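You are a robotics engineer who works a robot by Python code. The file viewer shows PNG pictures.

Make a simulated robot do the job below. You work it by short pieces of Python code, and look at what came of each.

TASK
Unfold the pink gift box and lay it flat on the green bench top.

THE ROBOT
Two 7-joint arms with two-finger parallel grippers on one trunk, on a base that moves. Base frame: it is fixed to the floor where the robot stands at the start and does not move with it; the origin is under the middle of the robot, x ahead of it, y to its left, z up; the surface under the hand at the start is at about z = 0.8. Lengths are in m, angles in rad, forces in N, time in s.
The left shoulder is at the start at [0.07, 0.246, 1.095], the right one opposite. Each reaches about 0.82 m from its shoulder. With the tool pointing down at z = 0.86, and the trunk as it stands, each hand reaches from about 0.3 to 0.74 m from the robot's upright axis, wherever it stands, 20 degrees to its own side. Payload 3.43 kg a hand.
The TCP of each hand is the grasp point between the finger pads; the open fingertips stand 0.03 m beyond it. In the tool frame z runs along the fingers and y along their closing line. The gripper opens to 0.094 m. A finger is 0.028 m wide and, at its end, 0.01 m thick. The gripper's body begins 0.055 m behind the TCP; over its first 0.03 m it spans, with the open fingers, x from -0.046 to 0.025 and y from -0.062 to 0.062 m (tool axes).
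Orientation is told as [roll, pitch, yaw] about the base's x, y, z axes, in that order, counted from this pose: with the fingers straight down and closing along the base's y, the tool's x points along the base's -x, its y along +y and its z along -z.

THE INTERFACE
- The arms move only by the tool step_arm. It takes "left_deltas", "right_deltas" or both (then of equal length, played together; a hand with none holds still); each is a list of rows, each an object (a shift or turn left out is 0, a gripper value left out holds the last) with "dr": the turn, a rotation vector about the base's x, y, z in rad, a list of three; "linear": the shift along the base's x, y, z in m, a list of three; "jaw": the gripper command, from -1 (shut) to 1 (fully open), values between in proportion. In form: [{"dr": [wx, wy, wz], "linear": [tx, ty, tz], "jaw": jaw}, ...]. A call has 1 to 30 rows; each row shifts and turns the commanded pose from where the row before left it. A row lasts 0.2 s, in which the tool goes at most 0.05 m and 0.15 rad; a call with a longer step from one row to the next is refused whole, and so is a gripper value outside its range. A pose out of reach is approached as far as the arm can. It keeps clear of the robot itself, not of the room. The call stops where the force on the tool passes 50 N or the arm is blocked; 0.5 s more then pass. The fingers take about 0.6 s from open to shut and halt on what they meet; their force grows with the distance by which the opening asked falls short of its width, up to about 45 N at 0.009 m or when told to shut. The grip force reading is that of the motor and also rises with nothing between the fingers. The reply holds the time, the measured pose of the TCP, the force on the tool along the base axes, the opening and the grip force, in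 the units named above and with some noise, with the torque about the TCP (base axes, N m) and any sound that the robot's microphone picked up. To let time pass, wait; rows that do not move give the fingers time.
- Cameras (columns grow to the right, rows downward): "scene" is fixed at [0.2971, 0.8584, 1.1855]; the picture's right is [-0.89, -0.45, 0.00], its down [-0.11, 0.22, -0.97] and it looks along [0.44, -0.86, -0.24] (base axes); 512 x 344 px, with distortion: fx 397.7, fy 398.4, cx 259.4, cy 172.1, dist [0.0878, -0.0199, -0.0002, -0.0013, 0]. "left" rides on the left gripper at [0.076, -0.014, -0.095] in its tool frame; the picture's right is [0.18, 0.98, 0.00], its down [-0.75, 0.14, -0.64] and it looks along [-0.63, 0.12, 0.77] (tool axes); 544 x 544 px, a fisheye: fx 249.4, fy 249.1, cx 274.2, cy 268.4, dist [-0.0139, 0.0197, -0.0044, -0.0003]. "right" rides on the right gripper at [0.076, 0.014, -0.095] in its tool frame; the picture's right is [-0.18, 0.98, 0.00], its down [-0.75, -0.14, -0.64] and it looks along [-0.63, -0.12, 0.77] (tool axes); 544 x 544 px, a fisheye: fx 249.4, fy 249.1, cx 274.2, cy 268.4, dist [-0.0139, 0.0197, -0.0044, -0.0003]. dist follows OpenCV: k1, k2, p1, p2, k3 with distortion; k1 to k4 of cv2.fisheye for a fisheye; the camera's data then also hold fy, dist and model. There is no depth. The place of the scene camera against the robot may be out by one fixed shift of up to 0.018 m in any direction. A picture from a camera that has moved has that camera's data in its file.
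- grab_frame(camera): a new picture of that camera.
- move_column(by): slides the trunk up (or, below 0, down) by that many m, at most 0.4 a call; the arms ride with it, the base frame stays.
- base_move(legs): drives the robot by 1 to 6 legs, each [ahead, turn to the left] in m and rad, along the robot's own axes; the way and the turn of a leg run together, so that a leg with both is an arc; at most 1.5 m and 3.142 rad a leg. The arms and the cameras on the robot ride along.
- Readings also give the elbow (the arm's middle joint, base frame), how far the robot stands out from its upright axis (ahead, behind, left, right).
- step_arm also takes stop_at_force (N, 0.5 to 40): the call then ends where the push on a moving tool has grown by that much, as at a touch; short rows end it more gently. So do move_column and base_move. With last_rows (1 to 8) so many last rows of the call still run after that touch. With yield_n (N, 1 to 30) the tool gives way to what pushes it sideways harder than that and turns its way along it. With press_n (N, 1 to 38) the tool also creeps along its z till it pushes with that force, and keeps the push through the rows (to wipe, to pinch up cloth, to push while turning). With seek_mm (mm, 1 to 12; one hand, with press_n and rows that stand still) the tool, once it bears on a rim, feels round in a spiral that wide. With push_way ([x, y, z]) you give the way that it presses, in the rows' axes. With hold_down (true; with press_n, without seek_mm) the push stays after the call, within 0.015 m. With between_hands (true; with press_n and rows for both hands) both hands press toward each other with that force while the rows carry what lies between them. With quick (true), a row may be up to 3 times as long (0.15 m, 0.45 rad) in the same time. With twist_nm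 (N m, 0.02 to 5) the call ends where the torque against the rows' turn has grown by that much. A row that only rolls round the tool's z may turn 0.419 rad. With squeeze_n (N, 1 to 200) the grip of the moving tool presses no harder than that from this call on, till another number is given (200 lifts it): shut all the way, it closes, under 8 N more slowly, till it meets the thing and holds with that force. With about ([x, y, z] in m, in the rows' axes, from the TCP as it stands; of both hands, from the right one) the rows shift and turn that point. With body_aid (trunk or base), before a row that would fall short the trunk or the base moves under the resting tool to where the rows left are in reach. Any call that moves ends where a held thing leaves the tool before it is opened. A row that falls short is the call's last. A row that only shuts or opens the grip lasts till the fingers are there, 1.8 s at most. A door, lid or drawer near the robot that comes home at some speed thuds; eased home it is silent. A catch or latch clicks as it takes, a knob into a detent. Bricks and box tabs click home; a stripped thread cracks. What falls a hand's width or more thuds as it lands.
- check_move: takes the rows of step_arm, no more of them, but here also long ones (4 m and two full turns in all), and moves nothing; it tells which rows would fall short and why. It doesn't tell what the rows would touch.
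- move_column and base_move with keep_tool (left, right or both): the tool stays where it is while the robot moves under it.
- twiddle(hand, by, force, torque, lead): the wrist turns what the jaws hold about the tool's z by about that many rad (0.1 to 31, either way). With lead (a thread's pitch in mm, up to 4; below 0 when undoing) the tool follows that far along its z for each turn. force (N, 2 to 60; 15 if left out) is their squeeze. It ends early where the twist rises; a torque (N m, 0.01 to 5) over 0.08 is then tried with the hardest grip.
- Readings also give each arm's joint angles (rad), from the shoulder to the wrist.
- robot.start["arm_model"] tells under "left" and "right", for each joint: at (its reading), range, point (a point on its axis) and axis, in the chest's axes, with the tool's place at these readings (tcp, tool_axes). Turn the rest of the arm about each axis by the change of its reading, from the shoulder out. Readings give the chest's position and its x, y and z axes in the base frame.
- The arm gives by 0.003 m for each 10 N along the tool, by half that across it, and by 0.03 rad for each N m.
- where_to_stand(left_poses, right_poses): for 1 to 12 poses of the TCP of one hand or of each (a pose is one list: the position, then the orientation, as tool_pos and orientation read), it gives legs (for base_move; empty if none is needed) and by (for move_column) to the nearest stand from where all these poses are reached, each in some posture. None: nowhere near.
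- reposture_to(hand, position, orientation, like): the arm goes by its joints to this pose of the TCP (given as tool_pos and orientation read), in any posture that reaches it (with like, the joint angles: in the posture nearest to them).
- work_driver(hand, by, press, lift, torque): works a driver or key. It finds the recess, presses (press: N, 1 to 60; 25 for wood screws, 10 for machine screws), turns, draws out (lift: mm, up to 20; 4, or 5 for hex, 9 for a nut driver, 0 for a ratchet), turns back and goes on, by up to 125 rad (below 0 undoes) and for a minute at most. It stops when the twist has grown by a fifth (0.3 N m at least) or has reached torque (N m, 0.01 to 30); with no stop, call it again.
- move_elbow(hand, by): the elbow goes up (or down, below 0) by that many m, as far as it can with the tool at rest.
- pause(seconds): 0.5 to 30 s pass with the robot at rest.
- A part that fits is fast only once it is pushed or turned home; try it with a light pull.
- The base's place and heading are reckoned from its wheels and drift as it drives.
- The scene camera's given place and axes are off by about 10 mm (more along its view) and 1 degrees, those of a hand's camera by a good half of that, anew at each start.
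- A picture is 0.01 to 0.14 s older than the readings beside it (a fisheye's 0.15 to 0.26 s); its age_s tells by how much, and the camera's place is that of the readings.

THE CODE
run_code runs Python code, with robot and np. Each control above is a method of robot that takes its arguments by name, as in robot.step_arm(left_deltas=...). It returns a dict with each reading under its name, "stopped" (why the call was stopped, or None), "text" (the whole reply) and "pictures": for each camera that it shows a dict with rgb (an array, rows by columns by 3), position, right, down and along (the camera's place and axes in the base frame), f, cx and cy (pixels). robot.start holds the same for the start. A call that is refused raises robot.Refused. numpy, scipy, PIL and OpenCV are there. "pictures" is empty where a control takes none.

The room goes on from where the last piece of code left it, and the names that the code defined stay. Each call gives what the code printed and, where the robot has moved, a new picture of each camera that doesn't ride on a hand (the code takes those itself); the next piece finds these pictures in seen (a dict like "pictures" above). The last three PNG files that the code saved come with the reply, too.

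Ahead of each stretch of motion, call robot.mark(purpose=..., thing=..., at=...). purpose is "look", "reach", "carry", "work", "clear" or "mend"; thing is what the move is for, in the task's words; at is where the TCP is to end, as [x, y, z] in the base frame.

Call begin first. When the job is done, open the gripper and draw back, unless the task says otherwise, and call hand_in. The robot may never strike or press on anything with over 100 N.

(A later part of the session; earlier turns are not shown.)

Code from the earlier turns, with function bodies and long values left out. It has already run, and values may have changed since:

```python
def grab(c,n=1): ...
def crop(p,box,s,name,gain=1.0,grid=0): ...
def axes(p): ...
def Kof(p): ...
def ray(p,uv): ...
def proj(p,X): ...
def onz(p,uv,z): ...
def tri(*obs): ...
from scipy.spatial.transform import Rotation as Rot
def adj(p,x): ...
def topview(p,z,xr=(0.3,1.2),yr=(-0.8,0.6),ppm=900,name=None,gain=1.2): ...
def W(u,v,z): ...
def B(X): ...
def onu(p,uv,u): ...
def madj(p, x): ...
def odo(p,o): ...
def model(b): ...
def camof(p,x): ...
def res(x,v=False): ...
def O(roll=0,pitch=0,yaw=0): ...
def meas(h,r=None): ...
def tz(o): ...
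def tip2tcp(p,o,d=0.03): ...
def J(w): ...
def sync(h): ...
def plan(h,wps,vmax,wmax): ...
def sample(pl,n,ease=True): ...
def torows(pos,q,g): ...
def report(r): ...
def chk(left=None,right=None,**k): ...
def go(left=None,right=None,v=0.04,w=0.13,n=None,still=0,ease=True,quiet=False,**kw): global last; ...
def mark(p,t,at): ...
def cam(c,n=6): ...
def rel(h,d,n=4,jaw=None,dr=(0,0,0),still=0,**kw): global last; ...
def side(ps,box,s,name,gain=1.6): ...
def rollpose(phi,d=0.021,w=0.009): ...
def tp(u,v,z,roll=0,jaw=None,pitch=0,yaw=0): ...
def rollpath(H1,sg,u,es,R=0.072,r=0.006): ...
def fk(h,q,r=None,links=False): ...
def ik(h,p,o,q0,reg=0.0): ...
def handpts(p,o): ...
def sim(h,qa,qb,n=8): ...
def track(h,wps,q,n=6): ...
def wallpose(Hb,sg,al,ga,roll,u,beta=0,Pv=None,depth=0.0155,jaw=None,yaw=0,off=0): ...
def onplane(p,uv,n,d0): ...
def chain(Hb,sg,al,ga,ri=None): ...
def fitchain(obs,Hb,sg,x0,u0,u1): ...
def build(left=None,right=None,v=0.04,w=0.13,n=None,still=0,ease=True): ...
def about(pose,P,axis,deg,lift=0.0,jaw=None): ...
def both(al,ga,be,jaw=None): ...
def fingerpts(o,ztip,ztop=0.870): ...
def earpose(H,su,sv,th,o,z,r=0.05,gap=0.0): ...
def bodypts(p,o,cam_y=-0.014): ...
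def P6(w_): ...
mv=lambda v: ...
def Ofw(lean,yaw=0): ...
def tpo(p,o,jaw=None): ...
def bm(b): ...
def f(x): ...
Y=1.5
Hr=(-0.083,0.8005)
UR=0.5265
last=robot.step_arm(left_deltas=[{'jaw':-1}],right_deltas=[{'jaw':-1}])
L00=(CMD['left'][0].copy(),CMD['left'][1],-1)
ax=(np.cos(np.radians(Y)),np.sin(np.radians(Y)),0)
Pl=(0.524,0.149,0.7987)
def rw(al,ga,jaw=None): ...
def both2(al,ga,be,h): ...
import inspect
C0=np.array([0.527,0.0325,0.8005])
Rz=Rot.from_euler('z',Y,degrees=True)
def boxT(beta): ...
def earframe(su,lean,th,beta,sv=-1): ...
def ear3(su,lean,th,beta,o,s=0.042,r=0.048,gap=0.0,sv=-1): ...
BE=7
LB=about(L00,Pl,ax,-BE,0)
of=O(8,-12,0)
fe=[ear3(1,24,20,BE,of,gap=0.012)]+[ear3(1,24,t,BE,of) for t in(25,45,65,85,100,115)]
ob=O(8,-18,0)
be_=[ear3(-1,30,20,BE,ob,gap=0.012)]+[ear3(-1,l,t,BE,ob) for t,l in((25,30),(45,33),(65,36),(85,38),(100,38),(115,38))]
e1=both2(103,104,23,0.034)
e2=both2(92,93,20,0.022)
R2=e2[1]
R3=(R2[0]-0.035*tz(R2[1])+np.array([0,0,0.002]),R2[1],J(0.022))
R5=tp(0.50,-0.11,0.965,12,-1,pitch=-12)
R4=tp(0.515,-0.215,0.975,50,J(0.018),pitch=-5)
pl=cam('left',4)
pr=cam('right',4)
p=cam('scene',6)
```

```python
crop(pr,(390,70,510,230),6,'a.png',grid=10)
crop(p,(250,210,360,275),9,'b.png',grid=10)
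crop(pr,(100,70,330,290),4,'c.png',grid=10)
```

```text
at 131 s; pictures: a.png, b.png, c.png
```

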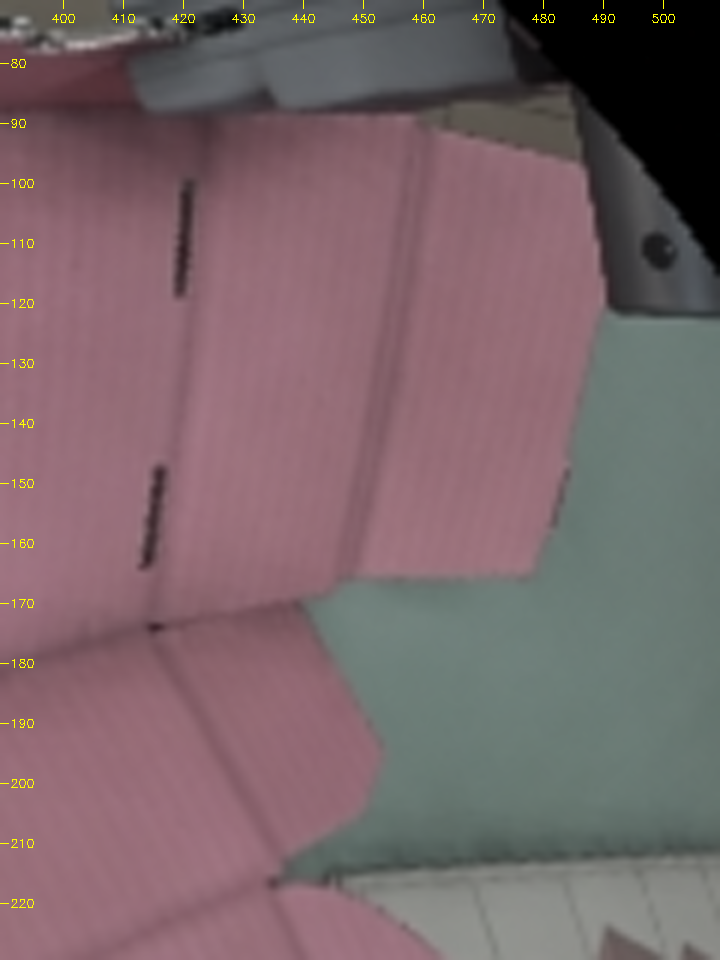

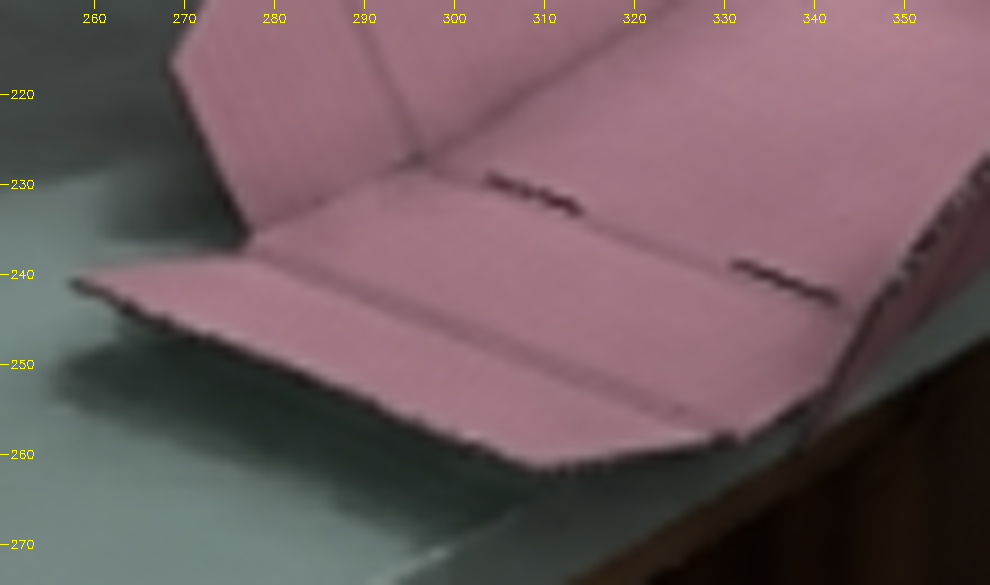

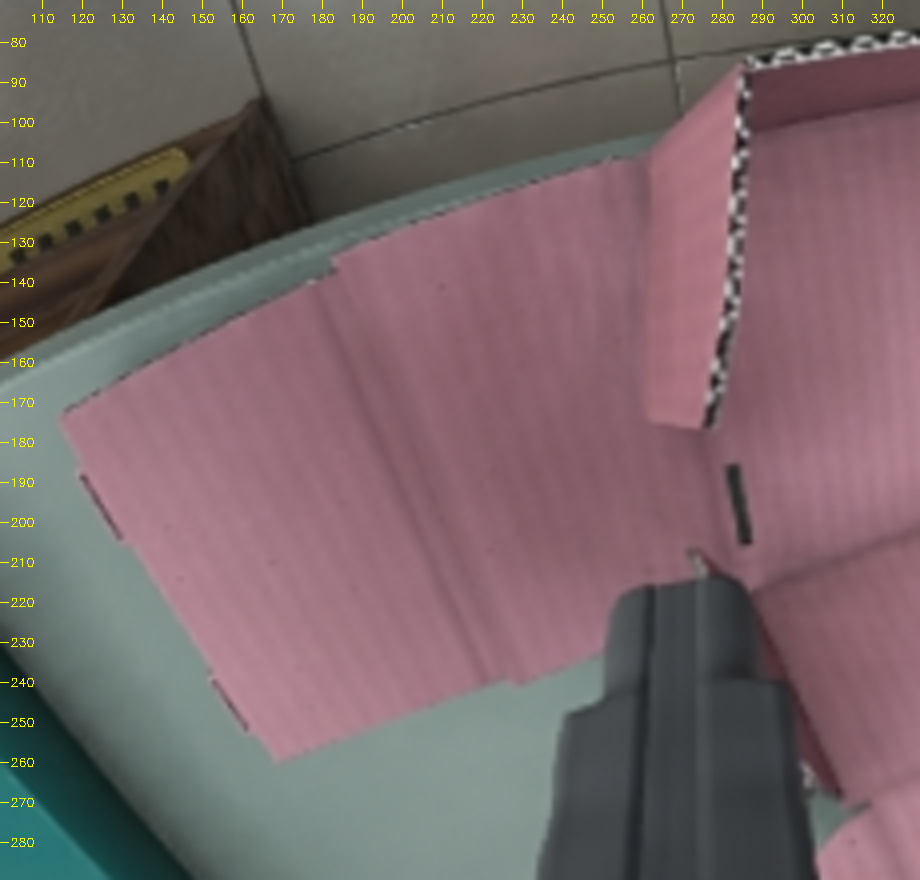

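```python
def T3(name,*obs):
    X,res=tri(*obs); print(name,np.round(B(X),4),res); return B(X)
T3('L tip back',(p,(257.3,240.8)),(pr,(478.5,165.7)))
T3('L tip back',(p,(257.3,240.8)),(pl,(452,53)))
T3('L ridge back',(p,(276.5,238.0)),(pr,(447.5,166)),(pl,(439,74)))
T3('L foot back',(p,(296,227.2)),(pr,(415.5,174)),(pl,(412.5,137)))
T3('L ridge front',(p,(330,257.7)),(pr,(460,90.7)))
T3('R foot back',(p,(342,196)),(pr,(287,217)),(pl,(346,295)))
T3('back wall top R',(p,(331.5,173.8)),(pr,(310,270)),(pl,(387,320)))
T3('back wall top L',(p,(285,198.3)),(pr,(435,216.5)),(pl,(472,179)))
T3('R tip back',(p,(370,183.7)),(pr,(168.5,259.8)))
for nm,uv in(('R tip front',(114.5,173)),('R ridge front',(183,136))): print(nm,onplane(pr,uv,(1,np.tan(np.radians(Y)),0),0.4548+0.004))
for su,l in((1,24),(-1,30)):
    H,a,d,n=earframe(su,l,20,BE)
    print(su,[np.round(proj(pr,W(*x)),0) for x in(H,H+0.073*a,H+0.06*a+0.069*d,H+0.015*a+0.069*d)],[np.round(proj(p,W(*x)),0) for x in(H,H+0.073*a,H+0.06*a+0.069*d,H+0.015*a+0.069*d)])
```

```text
L tip back [0.5844 0.3045 0.8212] [array([-0.2, -0.4]), array([-0.2, -0.5])]
L tip back [0.6185 0.2638 0.794 ] [array([0.6, 1.4]), array([2.9, 1.4])]
L ridge back [0.5912 0.2288 0.8035] [array([ 0.4, -0.7]), array([-1.3,  0.1]), array([ 0.7, -2.5])]
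L foot back [0.5953 0.1507 0.8055] [array([ 0. , -0.1]), array([-0.6, -0.7]), array([1.3, 0.1])]
L ridge front [0.4524 0.2246 0.8   ] [array([-0.6, -0.5]), array([-0.4, -0.9])]
R foot back [ 0.6013 -0.0736  0.8348] [array([0.5, 0.4]), array([0.2, 0.8]), array([ 0.6, -0.2])]
back wall top R [ 0.6372 -0.067   0.8954] [array([0.2, 0.1]), array([-0.6, -0.5]), array([ 1., -0.])]
back wall top L [0.6325 0.1494 0.8711] [array([ 0.4, -0.1]), array([-1.2, -0.3]), array([ 1.8, -0.9])]
R tip back [ 0.6016 -0.2337  0.8432] [array([-0.5, -0.5]), array([-0.8, -1.4])]
R tip front [ 0.4647 -0.2256  0.8612]
R ridge front [ 0.4629 -0.158   0.8407]
1 [array([261., 105.]), array([284.,  82.]), array([276., 176.]), array([262., 174.])] [array([392., 210.]), array([405., 189.]), array([385., 176.]), array([378., 189.])]
-1 [array([284., 216.]), array([308., 268.]), array([291., 254.]), array([273., 213.])] [array([342., 198.]), array([331., 175.]), array([355., 169.]), array([362., 184.])]
at 131 s; pictures: none, as the robot has not moved
```

```python
fe=[ear3(1,24,20,BE,of,gap=0.010)]+[ear3(1,24,t,BE,of) for t in(27,47,67,87,103,117)]
ent=tpo((0.497,-0.064,0.935),O(9,-12,0),-1)
chk(right=[ent]+fe,v=0.025,w=0.1)
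mark('work','right front ear of the pink gift box',fe[-1][0])
go(right=[ent]+fe,v=0.02,w=0.1,still=1)
pr=cam('right',4); crop(pr,(100,40,440,340),3,'c.png',grid=20)
H,a,d,n=earframe(1,24,117,BE)
print([np.round(proj(pr,W(*x)),0) for x in(H,H+0.073*a,H+0.06*a+0.069*d,H+0.015*a+0.069*d)])
```

```text
10 every row is in reach
left tcp [0.417  0.079  0.8916] tip [0.4295 0.0763 0.8644] rpy [ 24.4  -6.4 -88.5] F [-1.3  0.3 -0.1] T [ 0.1   0.04 -0.04] w 0.0024 g 45.0 err mm [ 1.  -1.4  1. ]
right tcp [ 0.4269 -0.1336  0.8974] tip [ 0.4331 -0.1294  0.8684] rpy [  8.3 -12.   -0.4] F [ 1.  -1.  -0.4] T [-0.   -0.02  0.  ] w 0.0001 g 34.9 err mm [-1.1  0.5 -1.6]
stopped: None ['time: 134.4', "right joints allow a turn about the tool's z of: [2.967, -4.538]"]
[array([329., 204.]), array([382., 231.]), array([250., 205.]), array([243., 193.])]
at 134 s; pictures: scene, c.png
```

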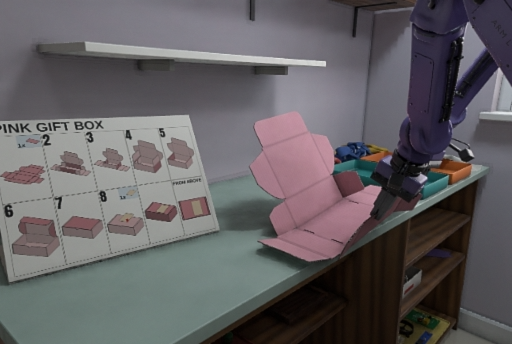

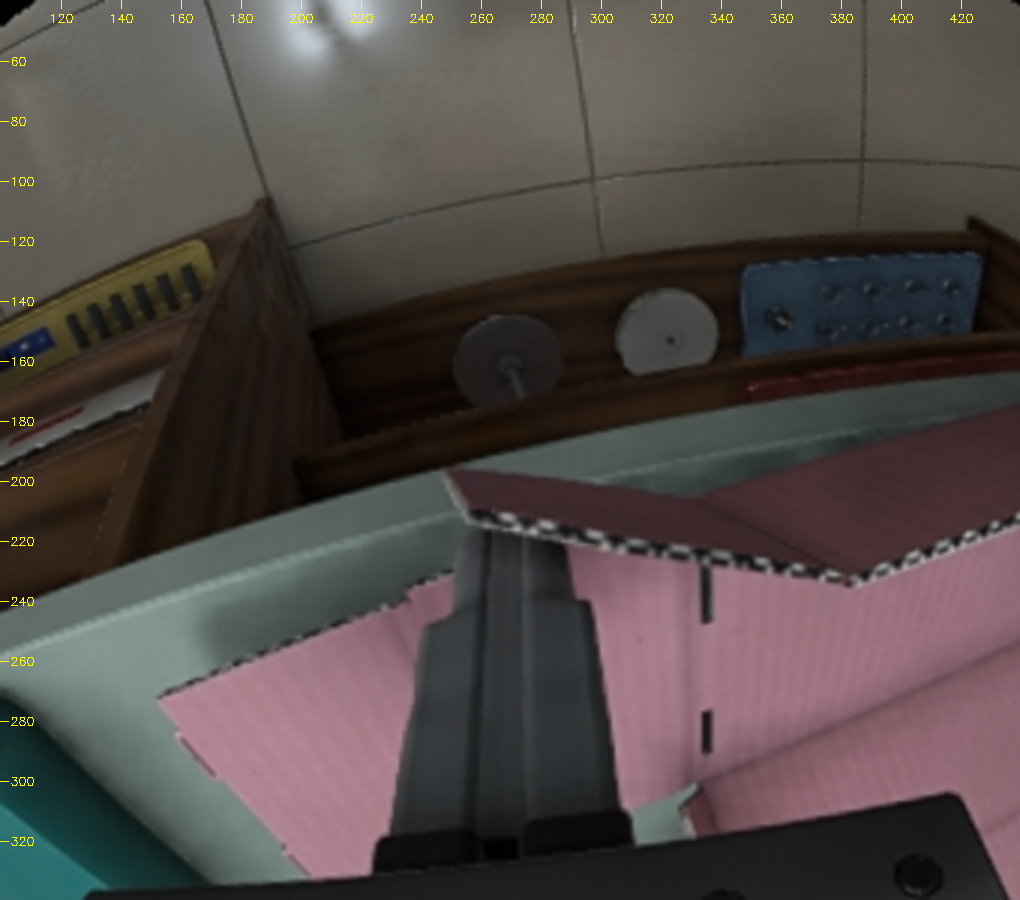

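```python
ob=O(8,-20,0)
be_=[ear3(-1,30,20,BE,ob,gap=0.010)]+[ear3(-1,l,t,BE,ob,s=0.04) for t,l in((27,30),(47,32),(67,35),(87,37),(103,38),(116,38))]
pre=[tpo((0.478,-0.112,0.878),O(8,-14,0),-1),tpo((0.53,-0.062,0.884),O(8,-18,0),-1)]
for w_ in be_: print(w_[0]+0.03*tz(w_[1]))
chk(right=pre+be_,v=0.022,w=0.1)
mark('work','right back ear of the pink gift box',be_[-1][0])
go(right=pre+be_,v=0.021,w=0.1,still=1)
pr=cam('right',4); crop(pr,(100,40,440,340),3,'c.png',grid=20)
pl=cam('left',4); crop(pl,(280,240,500,400),4,'b.png',grid=20)
p=cam('scene',6); crop(p,(280,110,420,230),7,'a.png',grid=10)
H,a,d,n=earframe(-1,38,116,BE)
for q in(pr,pl,p): print([np.round(proj(q,W(*x)),0) for x in(H,H+0.073*a,H+0.06*a+0.069*d,H+0.015*a+0.069*d)])
```

```text
[ 0.5893 -0.0539  0.882 ]
[ 0.592  -0.0691  0.8802]
[ 0.5876 -0.0929  0.8878]
[ 0.6023 -0.1028  0.8818]
[ 0.6171 -0.1084  0.8727]
[ 0.6297 -0.1181  0.8645]
[ 0.6398 -0.125   0.8576]
15 every row is in reach
left tcp [0.417  0.0794 0.8911] tip [0.4296 0.0768 0.864 ] rpy [ 24.6  -6.1 -88.5] F [ 1.1 -0.1  0.1] T [ 0.22 -0.06 -0.03] w 0.0024 g 44.8 err mm [ 1.  -1.   0.5]
right tcp [ 0.6299 -0.1276  0.8836] tip [ 0.6399 -0.1233  0.8557] rpy [  8.4 -19.7  -0.4] F [-0.5  0.2  0.7] T [0.03 0.01 0.01] w 0.0001 g 34.9 err mm [ 0.3  1.6 -1.9]
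stopped: None ['time: 138.0', "right joints allow a turn about the tool's z of: [2.967, -4.189]"]
[array([333., 138.]), array([375., 255.]), array([266., 267.]), array([242., 203.])]
[array([344., 293.]), array([388., 314.]), array([367., 323.]), array([343., 312.])]
[array([342., 198.]), array([329., 176.]), array([335., 179.]), array([343., 191.])]
at 138 s; pictures: scene, c.png, b.png, a.png
```

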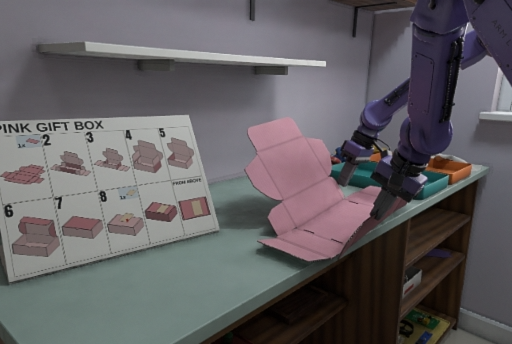

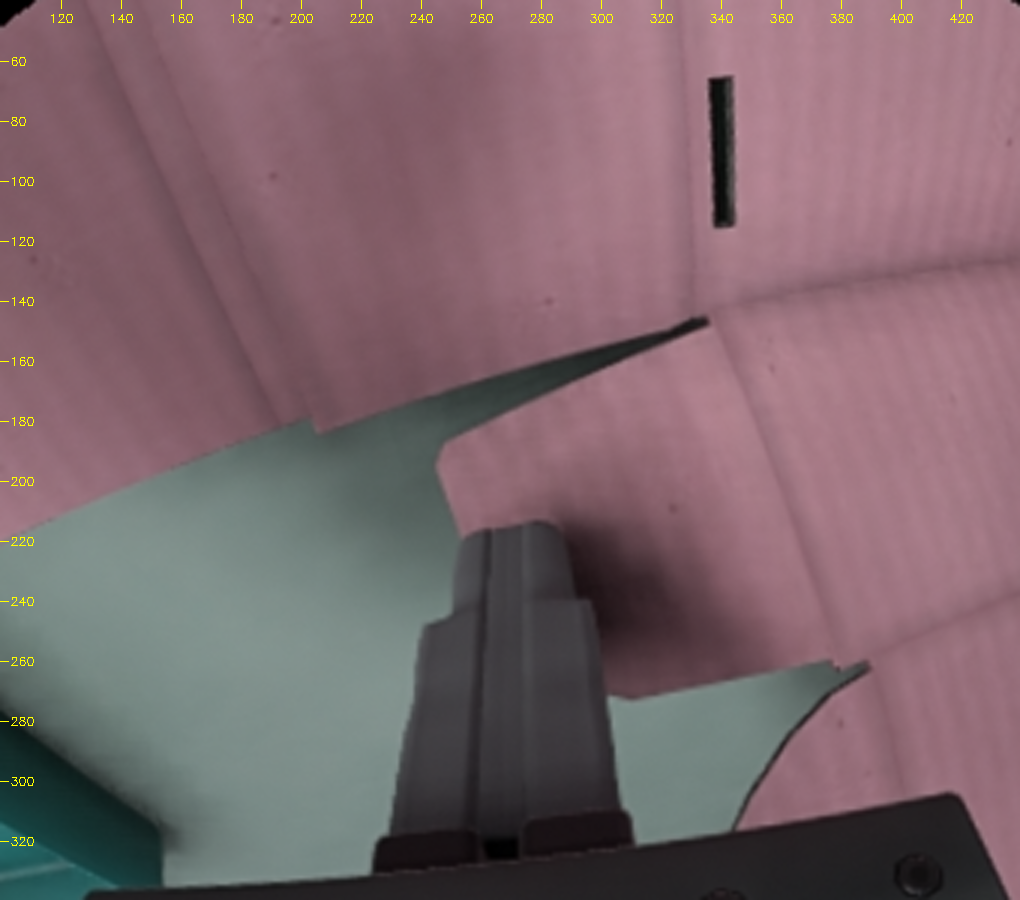

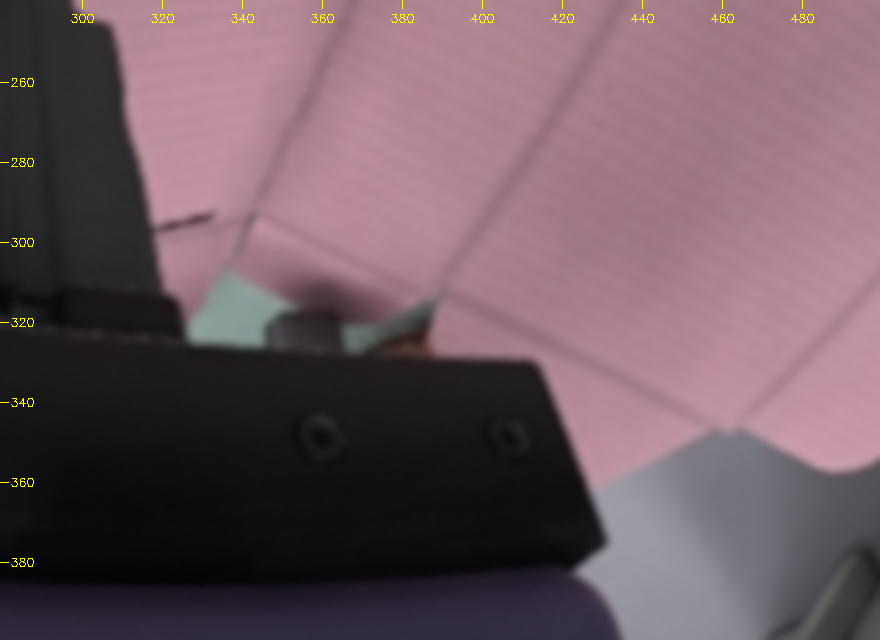

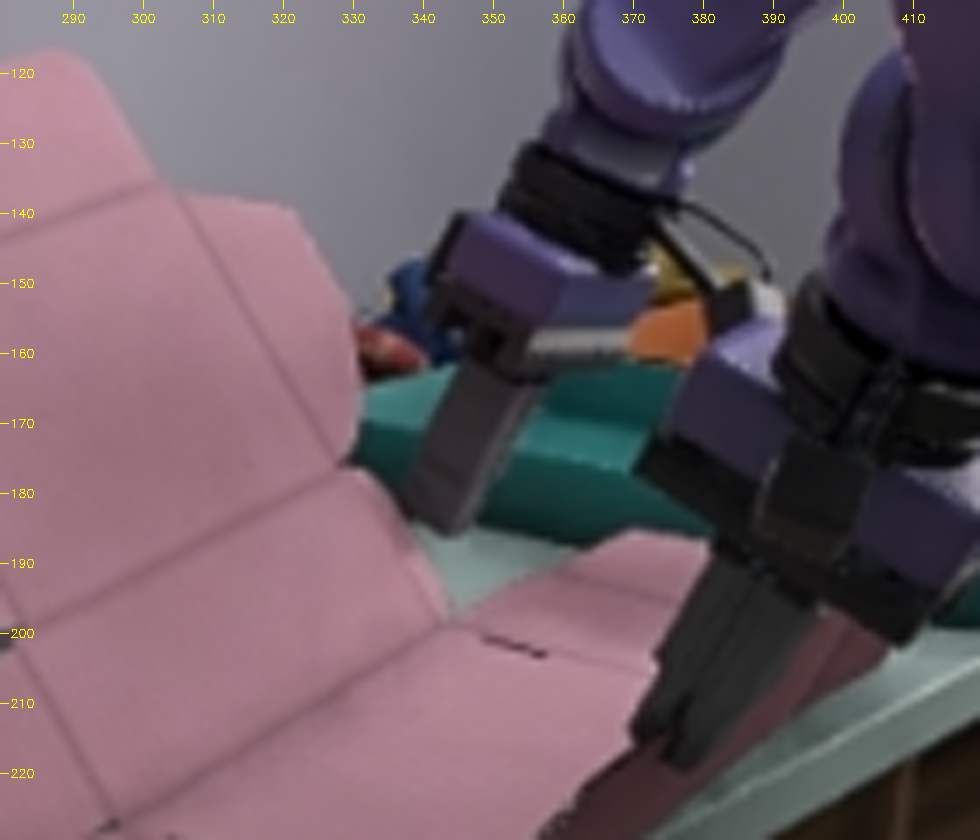

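```python
Lb=(Rz.inv().apply(L00[0]-C0),Rz.inv()*L00[1])
YE=-0.67; VC=-0.005; OH=0.045
UE=0.469+0.0117*VC
RzE=Rot.from_euler('z',YE,degrees=True)
def see(tau,oh=OH):
    P=np.array([UE,VC,0.7987]);C=P+RzE.apply([0.073-oh,0,0.0018])
    R=Rot.from_rotvec(RzE.apply([0,1,0])*np.radians(-tau))
    return (lambda x:P+R.apply(C+RzE.apply(np.array(x,float))-P)),R*RzE
def Lsee(tau,op=0.0,oh=OH,jaw=-1):
    X,R=see(tau,oh);pz=(X(Lb[0]),R*Lb[1],jaw)
    return about(pz,X((-0.073,0,0)),R.apply([0,1,0]),-op) if op else pz
def wallpush(su,tau,lean,o,yb,s=0.05,gap=0.0,oh=OH,F=None,smax=0.3):
    X,R=see(tau,oh);l=np.radians(lean)
    a=R.apply([-su*np.sin(l),0,np.cos(l)]);n=R.apply([su*np.cos(l),0,np.sin(l)])
    F=fingerpts(o,0,1) if F is None else F
    F=F[F@a+s<smax]
    T=X((-su*0.073,yb,0))+s*a+(0.0015+gap-(F@n).min())*n
    return (tip2tcp(T,o),o,-1)
op_=O(0,-20,0)
st=[(0,30),(3,42),(7,56),(10,70),(13,85),(14,98),(14,110)]
RP=[wallpush(-1,0,30,op_,-0.055,gap=0.008)]+[wallpush(-1,t,l,op_,-0.055) for t,l in st[1:]]
LP=[Lsee(t) for t,l in st]
for a_,b_ in zip(LP,RP): print(a_[0]+0.03*tz(a_[1]),np.round(a_[1].as_euler('xyz',degrees=True),1),b_[0]+0.03*tz(b_[1]))
R0=tpo((0.585,-0.108,0.882),O(6,-20,0),-1)
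Lm=(LB[0]+np.array([-0.003,-0.002,0]),LB[1],-1)
Lm2=about(Lsee(0),(0.497,VC+0.116,0.7987),RzE.apply([1,0,0]),-3.0);Lm2=(Lm2[0]+np.array([0.008,0.008,0]),Lm2[1],-1)
R1=tpo((0.565,-0.078,0.868),O(2,-20,0),-1)
chk([Lm,Lm2]+LP,[R0,R1]+RP,v=0.02,w=0.08)
```

```text
[0.3999 0.0359 0.8545] [ 24.    0.  -90.7] [ 0.5782 -0.0613  0.8531]
[0.3971 0.0359 0.8508] [ 27.    0.  -90.7] [ 0.5937 -0.0615  0.8502]
[0.3936 0.0359 0.8456] [ 31.   -0.  -90.7] [ 0.6017 -0.0616  0.8506]
[0.3913 0.036  0.8416] [ 34.    0.  -90.7] [ 0.6087 -0.0616  0.8465]
[0.3892 0.036  0.8374] [ 37.   -0.  -90.7] [ 0.6132 -0.0617  0.8406]
[0.3885 0.036  0.836 ] [ 38.    0.  -90.7] [ 0.6151 -0.0617  0.835 ]
[0.3885 0.036  0.836 ] [ 38.    0.  -90.7] [ 0.6164 -0.0617  0.8273]
12 every row is in reach
at 138 s; pictures: scene
```

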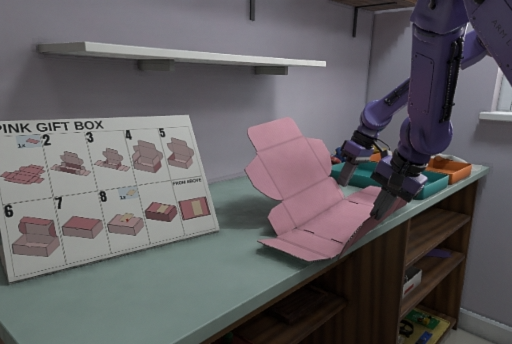

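```python
mark('reach','back wall of the pink gift box',RP[0][0])
go([Lm,Lm2,LP[0]],[R0,R1,RP[0]],v=0.018,w=0.08,still=1)
pr=cam('right',4); crop(pr,(0,0,544,544),2,'c.png')
pl=cam('left',4); crop(pl,(0,0,544,544),2,'b.png')
p=cam('scene',6); crop(p,(220,90,460,300),4,'a.png',grid=20)
X,R=see(0)
for q in(pr,pl,p): print([np.round(proj(q,W(*X(x))),0) for x in((0.073,0.116,0.0015),(0.073,-0.116,0.0015),(-0.073,0.116,0.0015),(-0.073,-0.116,0.0015))])
```

```text
left tcp [0.3895 0.0357 0.8834] tip [0.4019 0.0355 0.8561] rpy [ 24.4   0.  -90.9] F [ 0.2  0.4 -0.5] T [ 0.01 -0.04  0.02] w 0.0024 g 45.2 err mm [ 1.8 -0.4  1.5]
right tcp [ 0.5648 -0.0619  0.88  ] tip [ 0.5751 -0.0617  0.8518] rpy [  0.5 -20.1  -0.3] F [-0.  -1.  -0.3] T [-0.02  0.03 -0.01] w 0.0001 g 35.4 err mm [-3.2 -0.6 -1.3]
stopped: None ['time: 141.1', "left joints allow a turn about the tool's z of: [3.665, -1.571]", "right joints allow a turn about the tool's z of: [0.0, -4.538]"]
[array([470., 157.]), array([187., 188.]), array([513., -14.]), array([93.,  1.])]
[array([411., 134.]), array([343., 293.]), array([289.,  97.]), array([248., 317.])]
[array([314., 227.]), array([361., 206.]), array([368., 244.]), array([411., 219.])]
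at 141 s; pictures: scene, c.png, b.png, a.png
```

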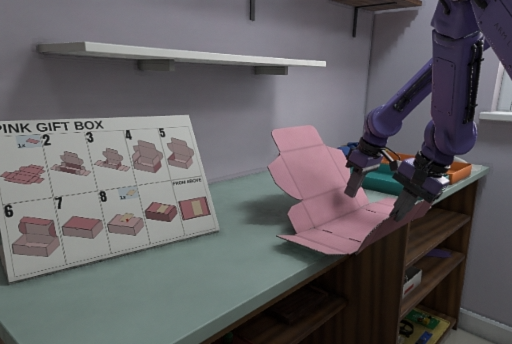

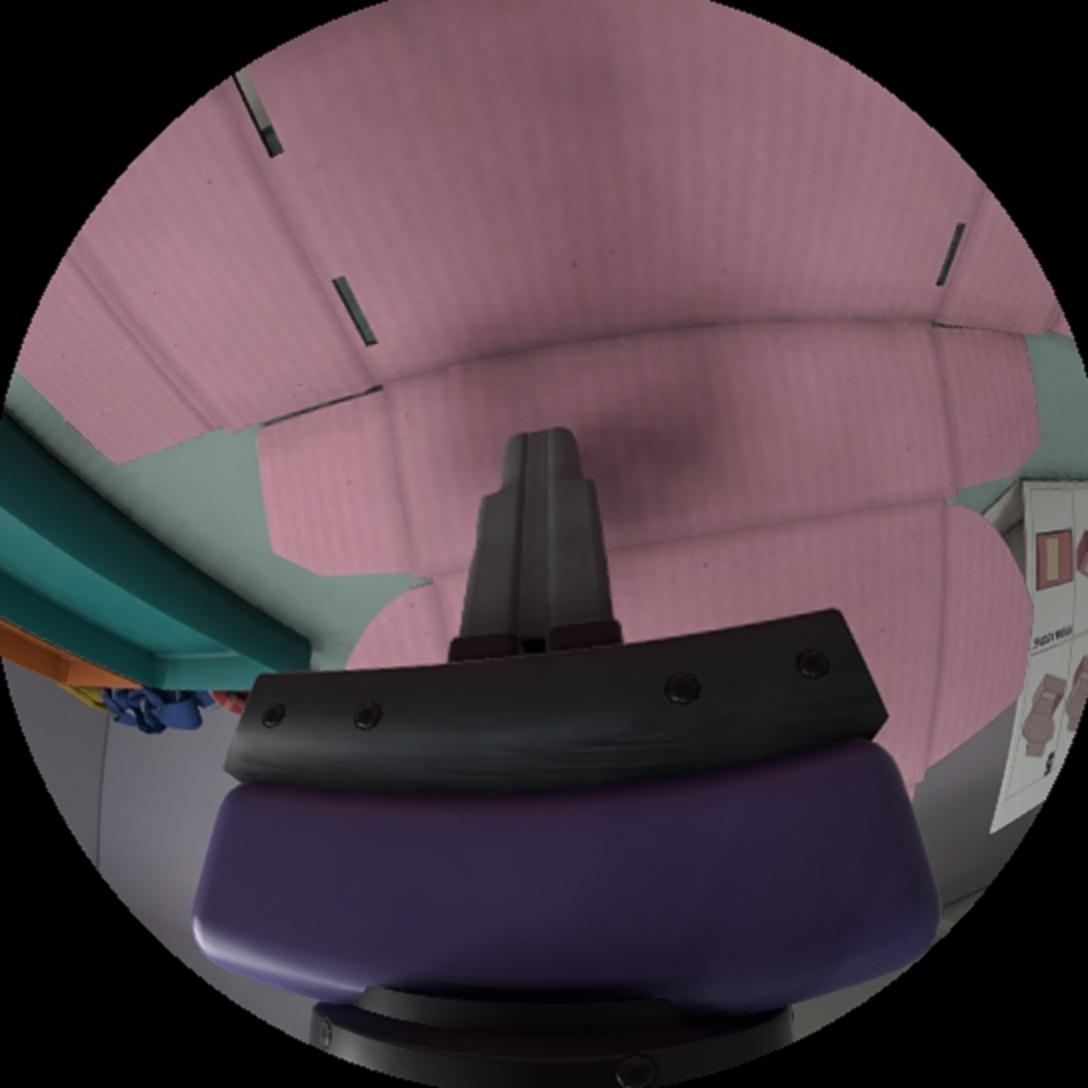

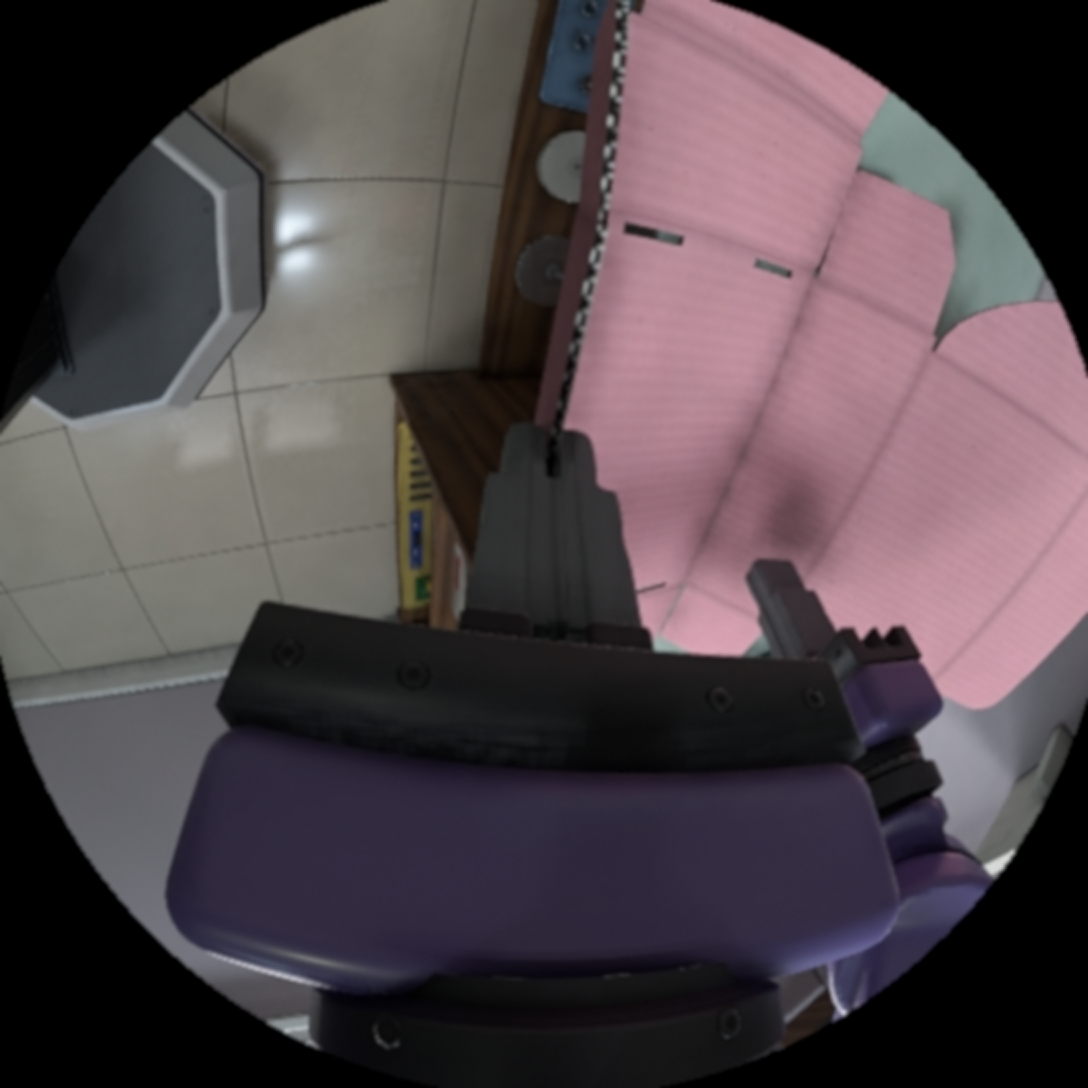

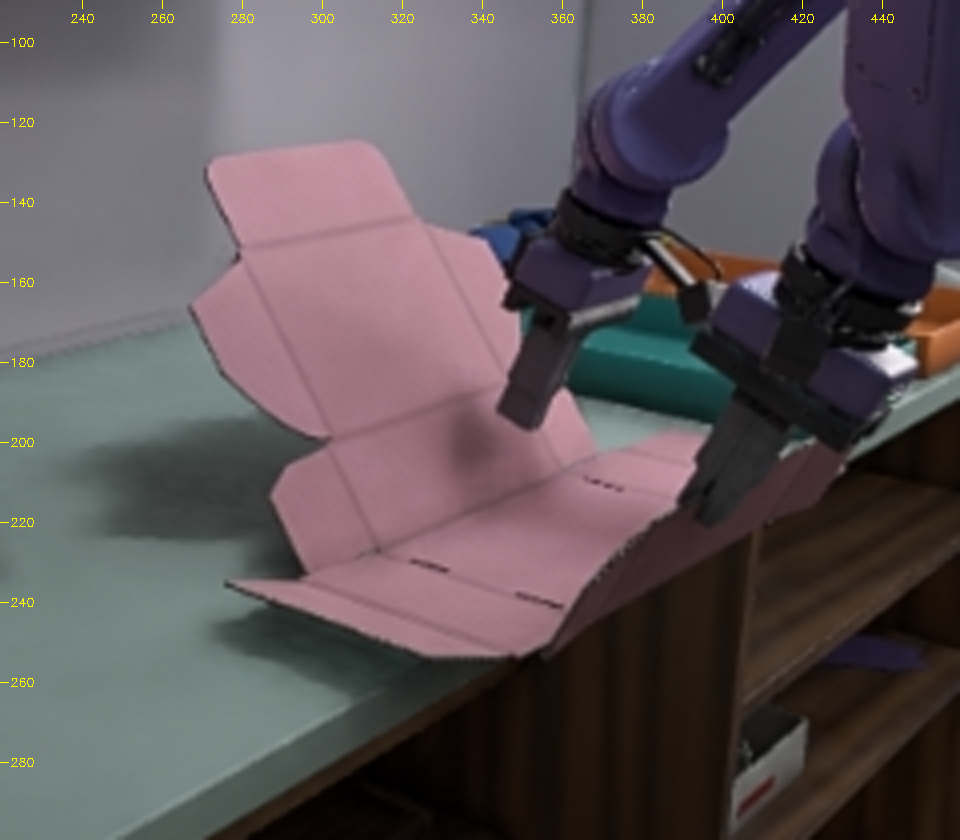

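```python
mark('work','back wall and lid of the pink gift box',RP[-1][0])
go(LP[1:],RP[1:],v=0.006,w=0.04,still=2)
pr=cam('right',4); crop(pr,(0,0,544,544),2,'c.png')
pl=cam('left',4); crop(pl,(0,0,544,544),2,'b.png')
p=cam('scene',6); crop(p,(170,130,450,300),4,'a.png',grid=20)
X,R=see(14)
for q in(pr,pl,p): print([np.round(proj(q,W(*X(x))),0) for x in((0.073,0.116,0.0015),(0.073,-0.116,0.0015),(0.073+0.075*np.cos(np.radians(20)),0.116,-0.075*np.sin(np.radians(20))),(0.073+0.075*np.cos(np.radians(20)),-0.116,-0.075*np.sin(np.radians(20))))])
```

```text
left tcp [0.3698 0.035  0.8619] tip [0.3889 0.0349 0.8388] rpy [ 39.5   0.2 -90.7] F [-1.9 -2.4  7.9] T [ 0.03 -0.36  0.16] w 0.0022 g 45.1 err mm [-0.2 -1.2  2.2]
right tcp [ 0.6045 -0.0628  0.8573] tip [ 0.6148 -0.0626  0.8291] rpy [  0.5 -20.1  -0.3] F [-1.1  0.3  1.3] T [ 0.04 -0.01 -0.03] w 0.0001 g 34.9 err mm [-1.7 -1.   1.8]
stopped: None ['time: 143.8', "left joints allow a turn about the tool's z of: [0.873, -1.745]", "right joints allow a turn about the tool's z of: [0.349, -4.538]"]
[array([529., 152.]), array([142., 190.]), array([480., 214.]), array([199., 253.])]
[array([406., 131.]), array([340., 290.]), array([419., 137.]), array([362., 270.])]
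[array([315., 218.]), array([362., 198.]), array([291., 214.]), array([339., 196.])]
at 144 s; pictures: scene, c.png, b.png, a.png
```

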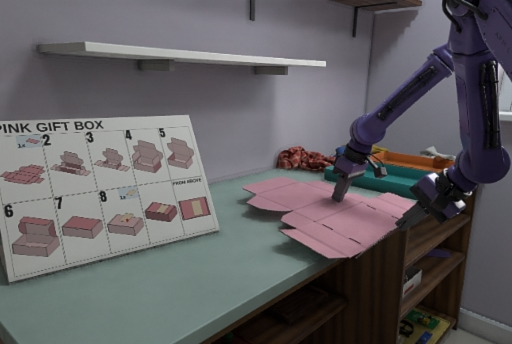

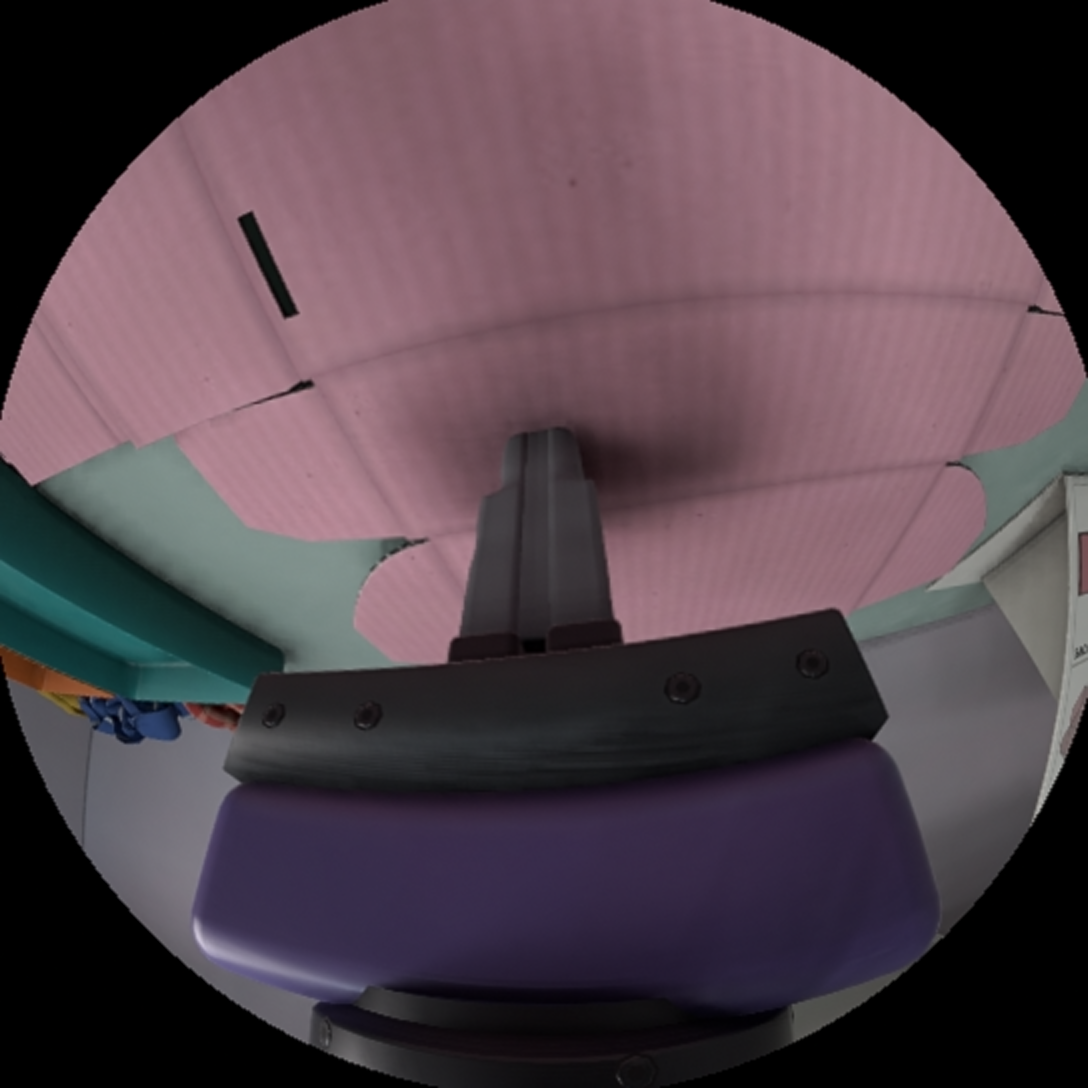

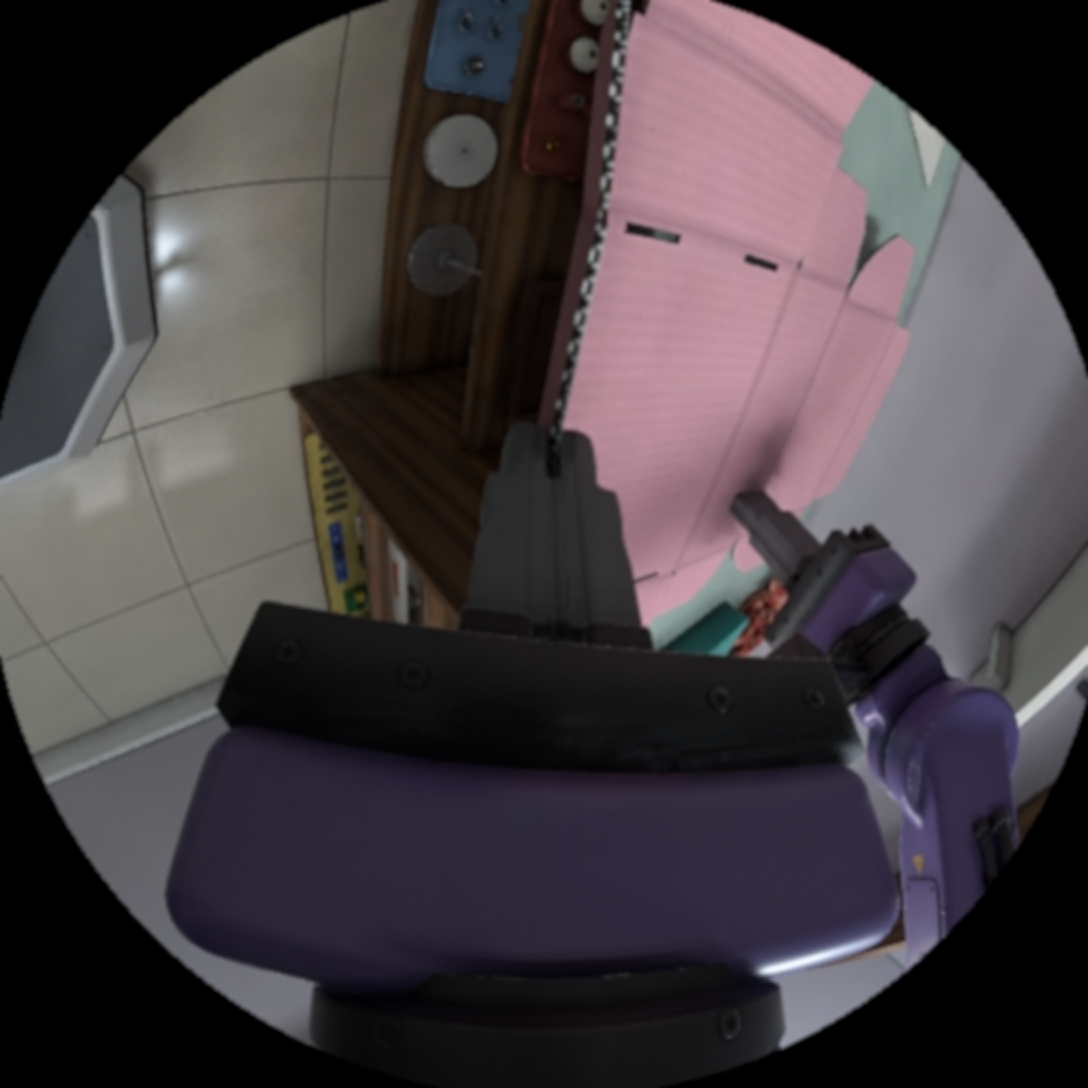

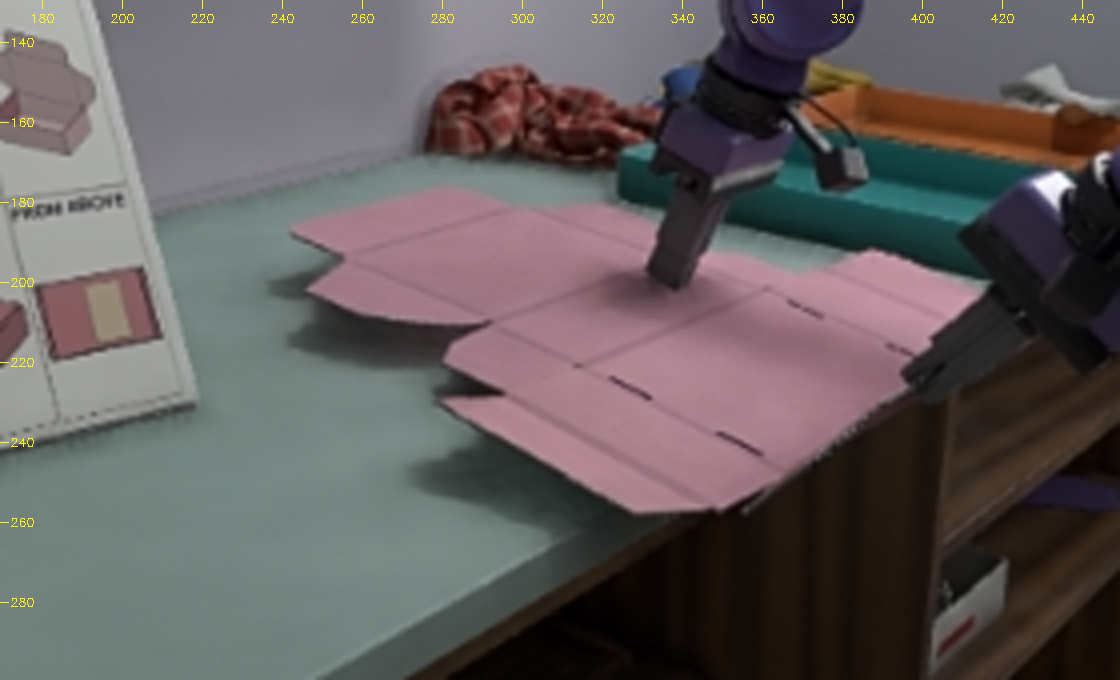

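```python
a1=T3('back L',(p,(314.2,220.8)),(pr,(517,154)),(pl,(400,131.5)))
a2=T3('back R',(p,(361,201.2)),(pr,(154,191.5)),(pl,(336,288)))
b1=T3('lid crease L',(p,(292,209.7)),(pr,(474,232)),(pl,(424.5,143)))
c1=T3('tuck crease L',(p,(255.5,194)),(pl,(450,164)))
s1=T3('slot front L, front end',(p,(360,243)),(pl,(313.5,114)))
s2=T3('slot back L, back end',(p,(321.7,223.5)),(pl,(388.5,132.5)))
print('floor',np.degrees(np.arctan2(a1[2]-s1[2],a1[0]-s1[0])),'wall',np.degrees(np.arctan2(b1[2]-a1[2],b1[0]-a1[0])),'lid',np.degrees(np.arctan2(c1[2]-b1[2],c1[0]-b1[0])))
crop(p,(230,165,420,265),6,'a.png',grid=10)
```

```text
back L [0.5735 0.1075 0.8181] [array([-0.4, -0.6]), array([-1.3, -3.5]), array([ 0.6, -0. ])]
back R [ 0.572  -0.1263  0.8162] [array([-0.5, -0.3]), array([-6.6, -3. ]), array([ 1.2, -1.7])]
lid crease L [0.6497 0.1019 0.8261] [array([-1. , -0.3]), array([ 1.7, -3.1]), array([-0.2,  2.1])]
tuck crease L [0.789  0.0886 0.8395] [array([ 0.1, -1.5]), array([-1.8, -1.6])]
slot front L, front end [0.4499 0.1013 0.7963] [array([-0.4, -0.8]), array([-2.5, -0.7])]
slot back L, back end [0.5536 0.1019 0.8135] [array([ 0. , -0.1]), array([-0.1, -0.1])]
floor 9.992884507345634 wall 5.9992119698360815 lid 5.502653974160789
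at 144 s; pictures: a.png
```

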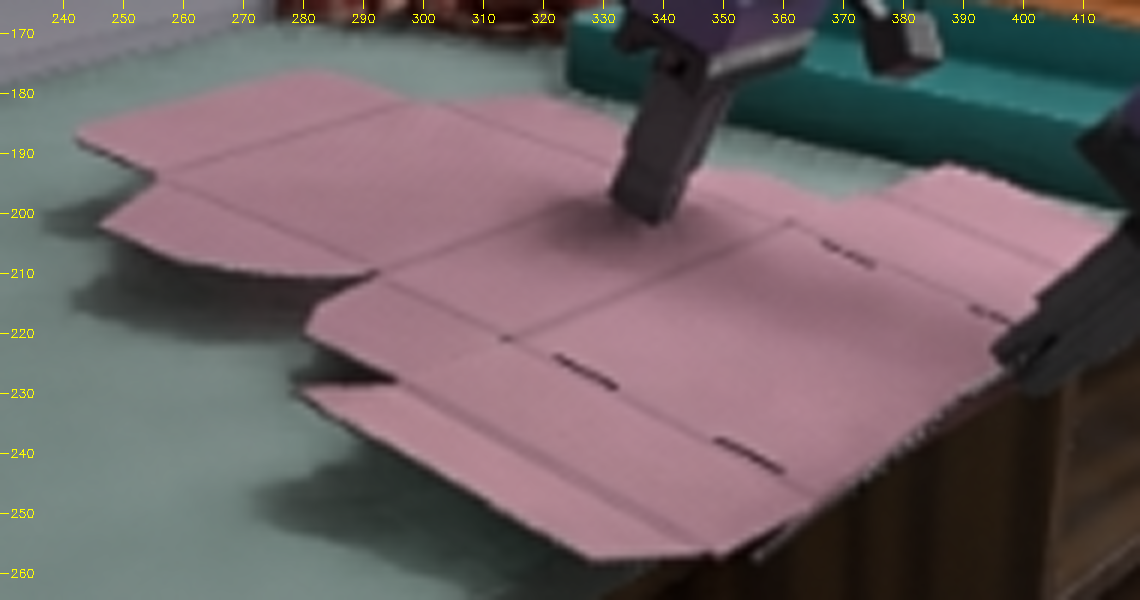

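```python
L2=[Lsee(17.5),Lsee(21)]
R2_=[tpo((0.632,-0.062,0.8292),op_,-1),tpo((0.646,-0.062,0.8312),op_,-1)]
chk(L2,R2_,v=0.006,w=0.03)
mark('work','back wall and lid of the pink gift box',R2_[-1][0])
go(L2,R2_,v=0.006,w=0.03,still=2)
pr=cam('right',4); crop(pr,(0,0,544,544),2,'c.png')
pl=cam('left',4); crop(pl,(280,20,500,320),4,'b.png',grid=20)
p=cam('scene',6); crop(p,(230,165,420,265),6,'a.png',grid=10)
```

```text
7 every row is in reach
left tcp [0.3635 0.035  0.8506] tip [0.3852 0.035  0.8299] rpy [ 46.2   0.3 -90.5] F [-1.6 -0.5  6.2] T [ 0.04 -0.25  0.26] w 0.0024 g 45.2 err mm [ 0.2 -1.3  3.5]
right tcp [ 0.6336 -0.0629  0.8596] tip [ 0.6439 -0.0627  0.8314] rpy [  0.5 -20.1  -0.3] F [-0.5  0.5  1.2] T [0.02 0.02 0.  ] w 0.0001 g 34.6 err mm [-2.2 -0.9  0.2]
stopped: None ['time: 146.0', "left joints allow a turn about the tool's z of: [0.873, -1.571]", "right joints allow a turn about the tool's z of: [0.698, -4.363]"]
at 146 s; pictures: scene, c.png, b.png, a.png
```

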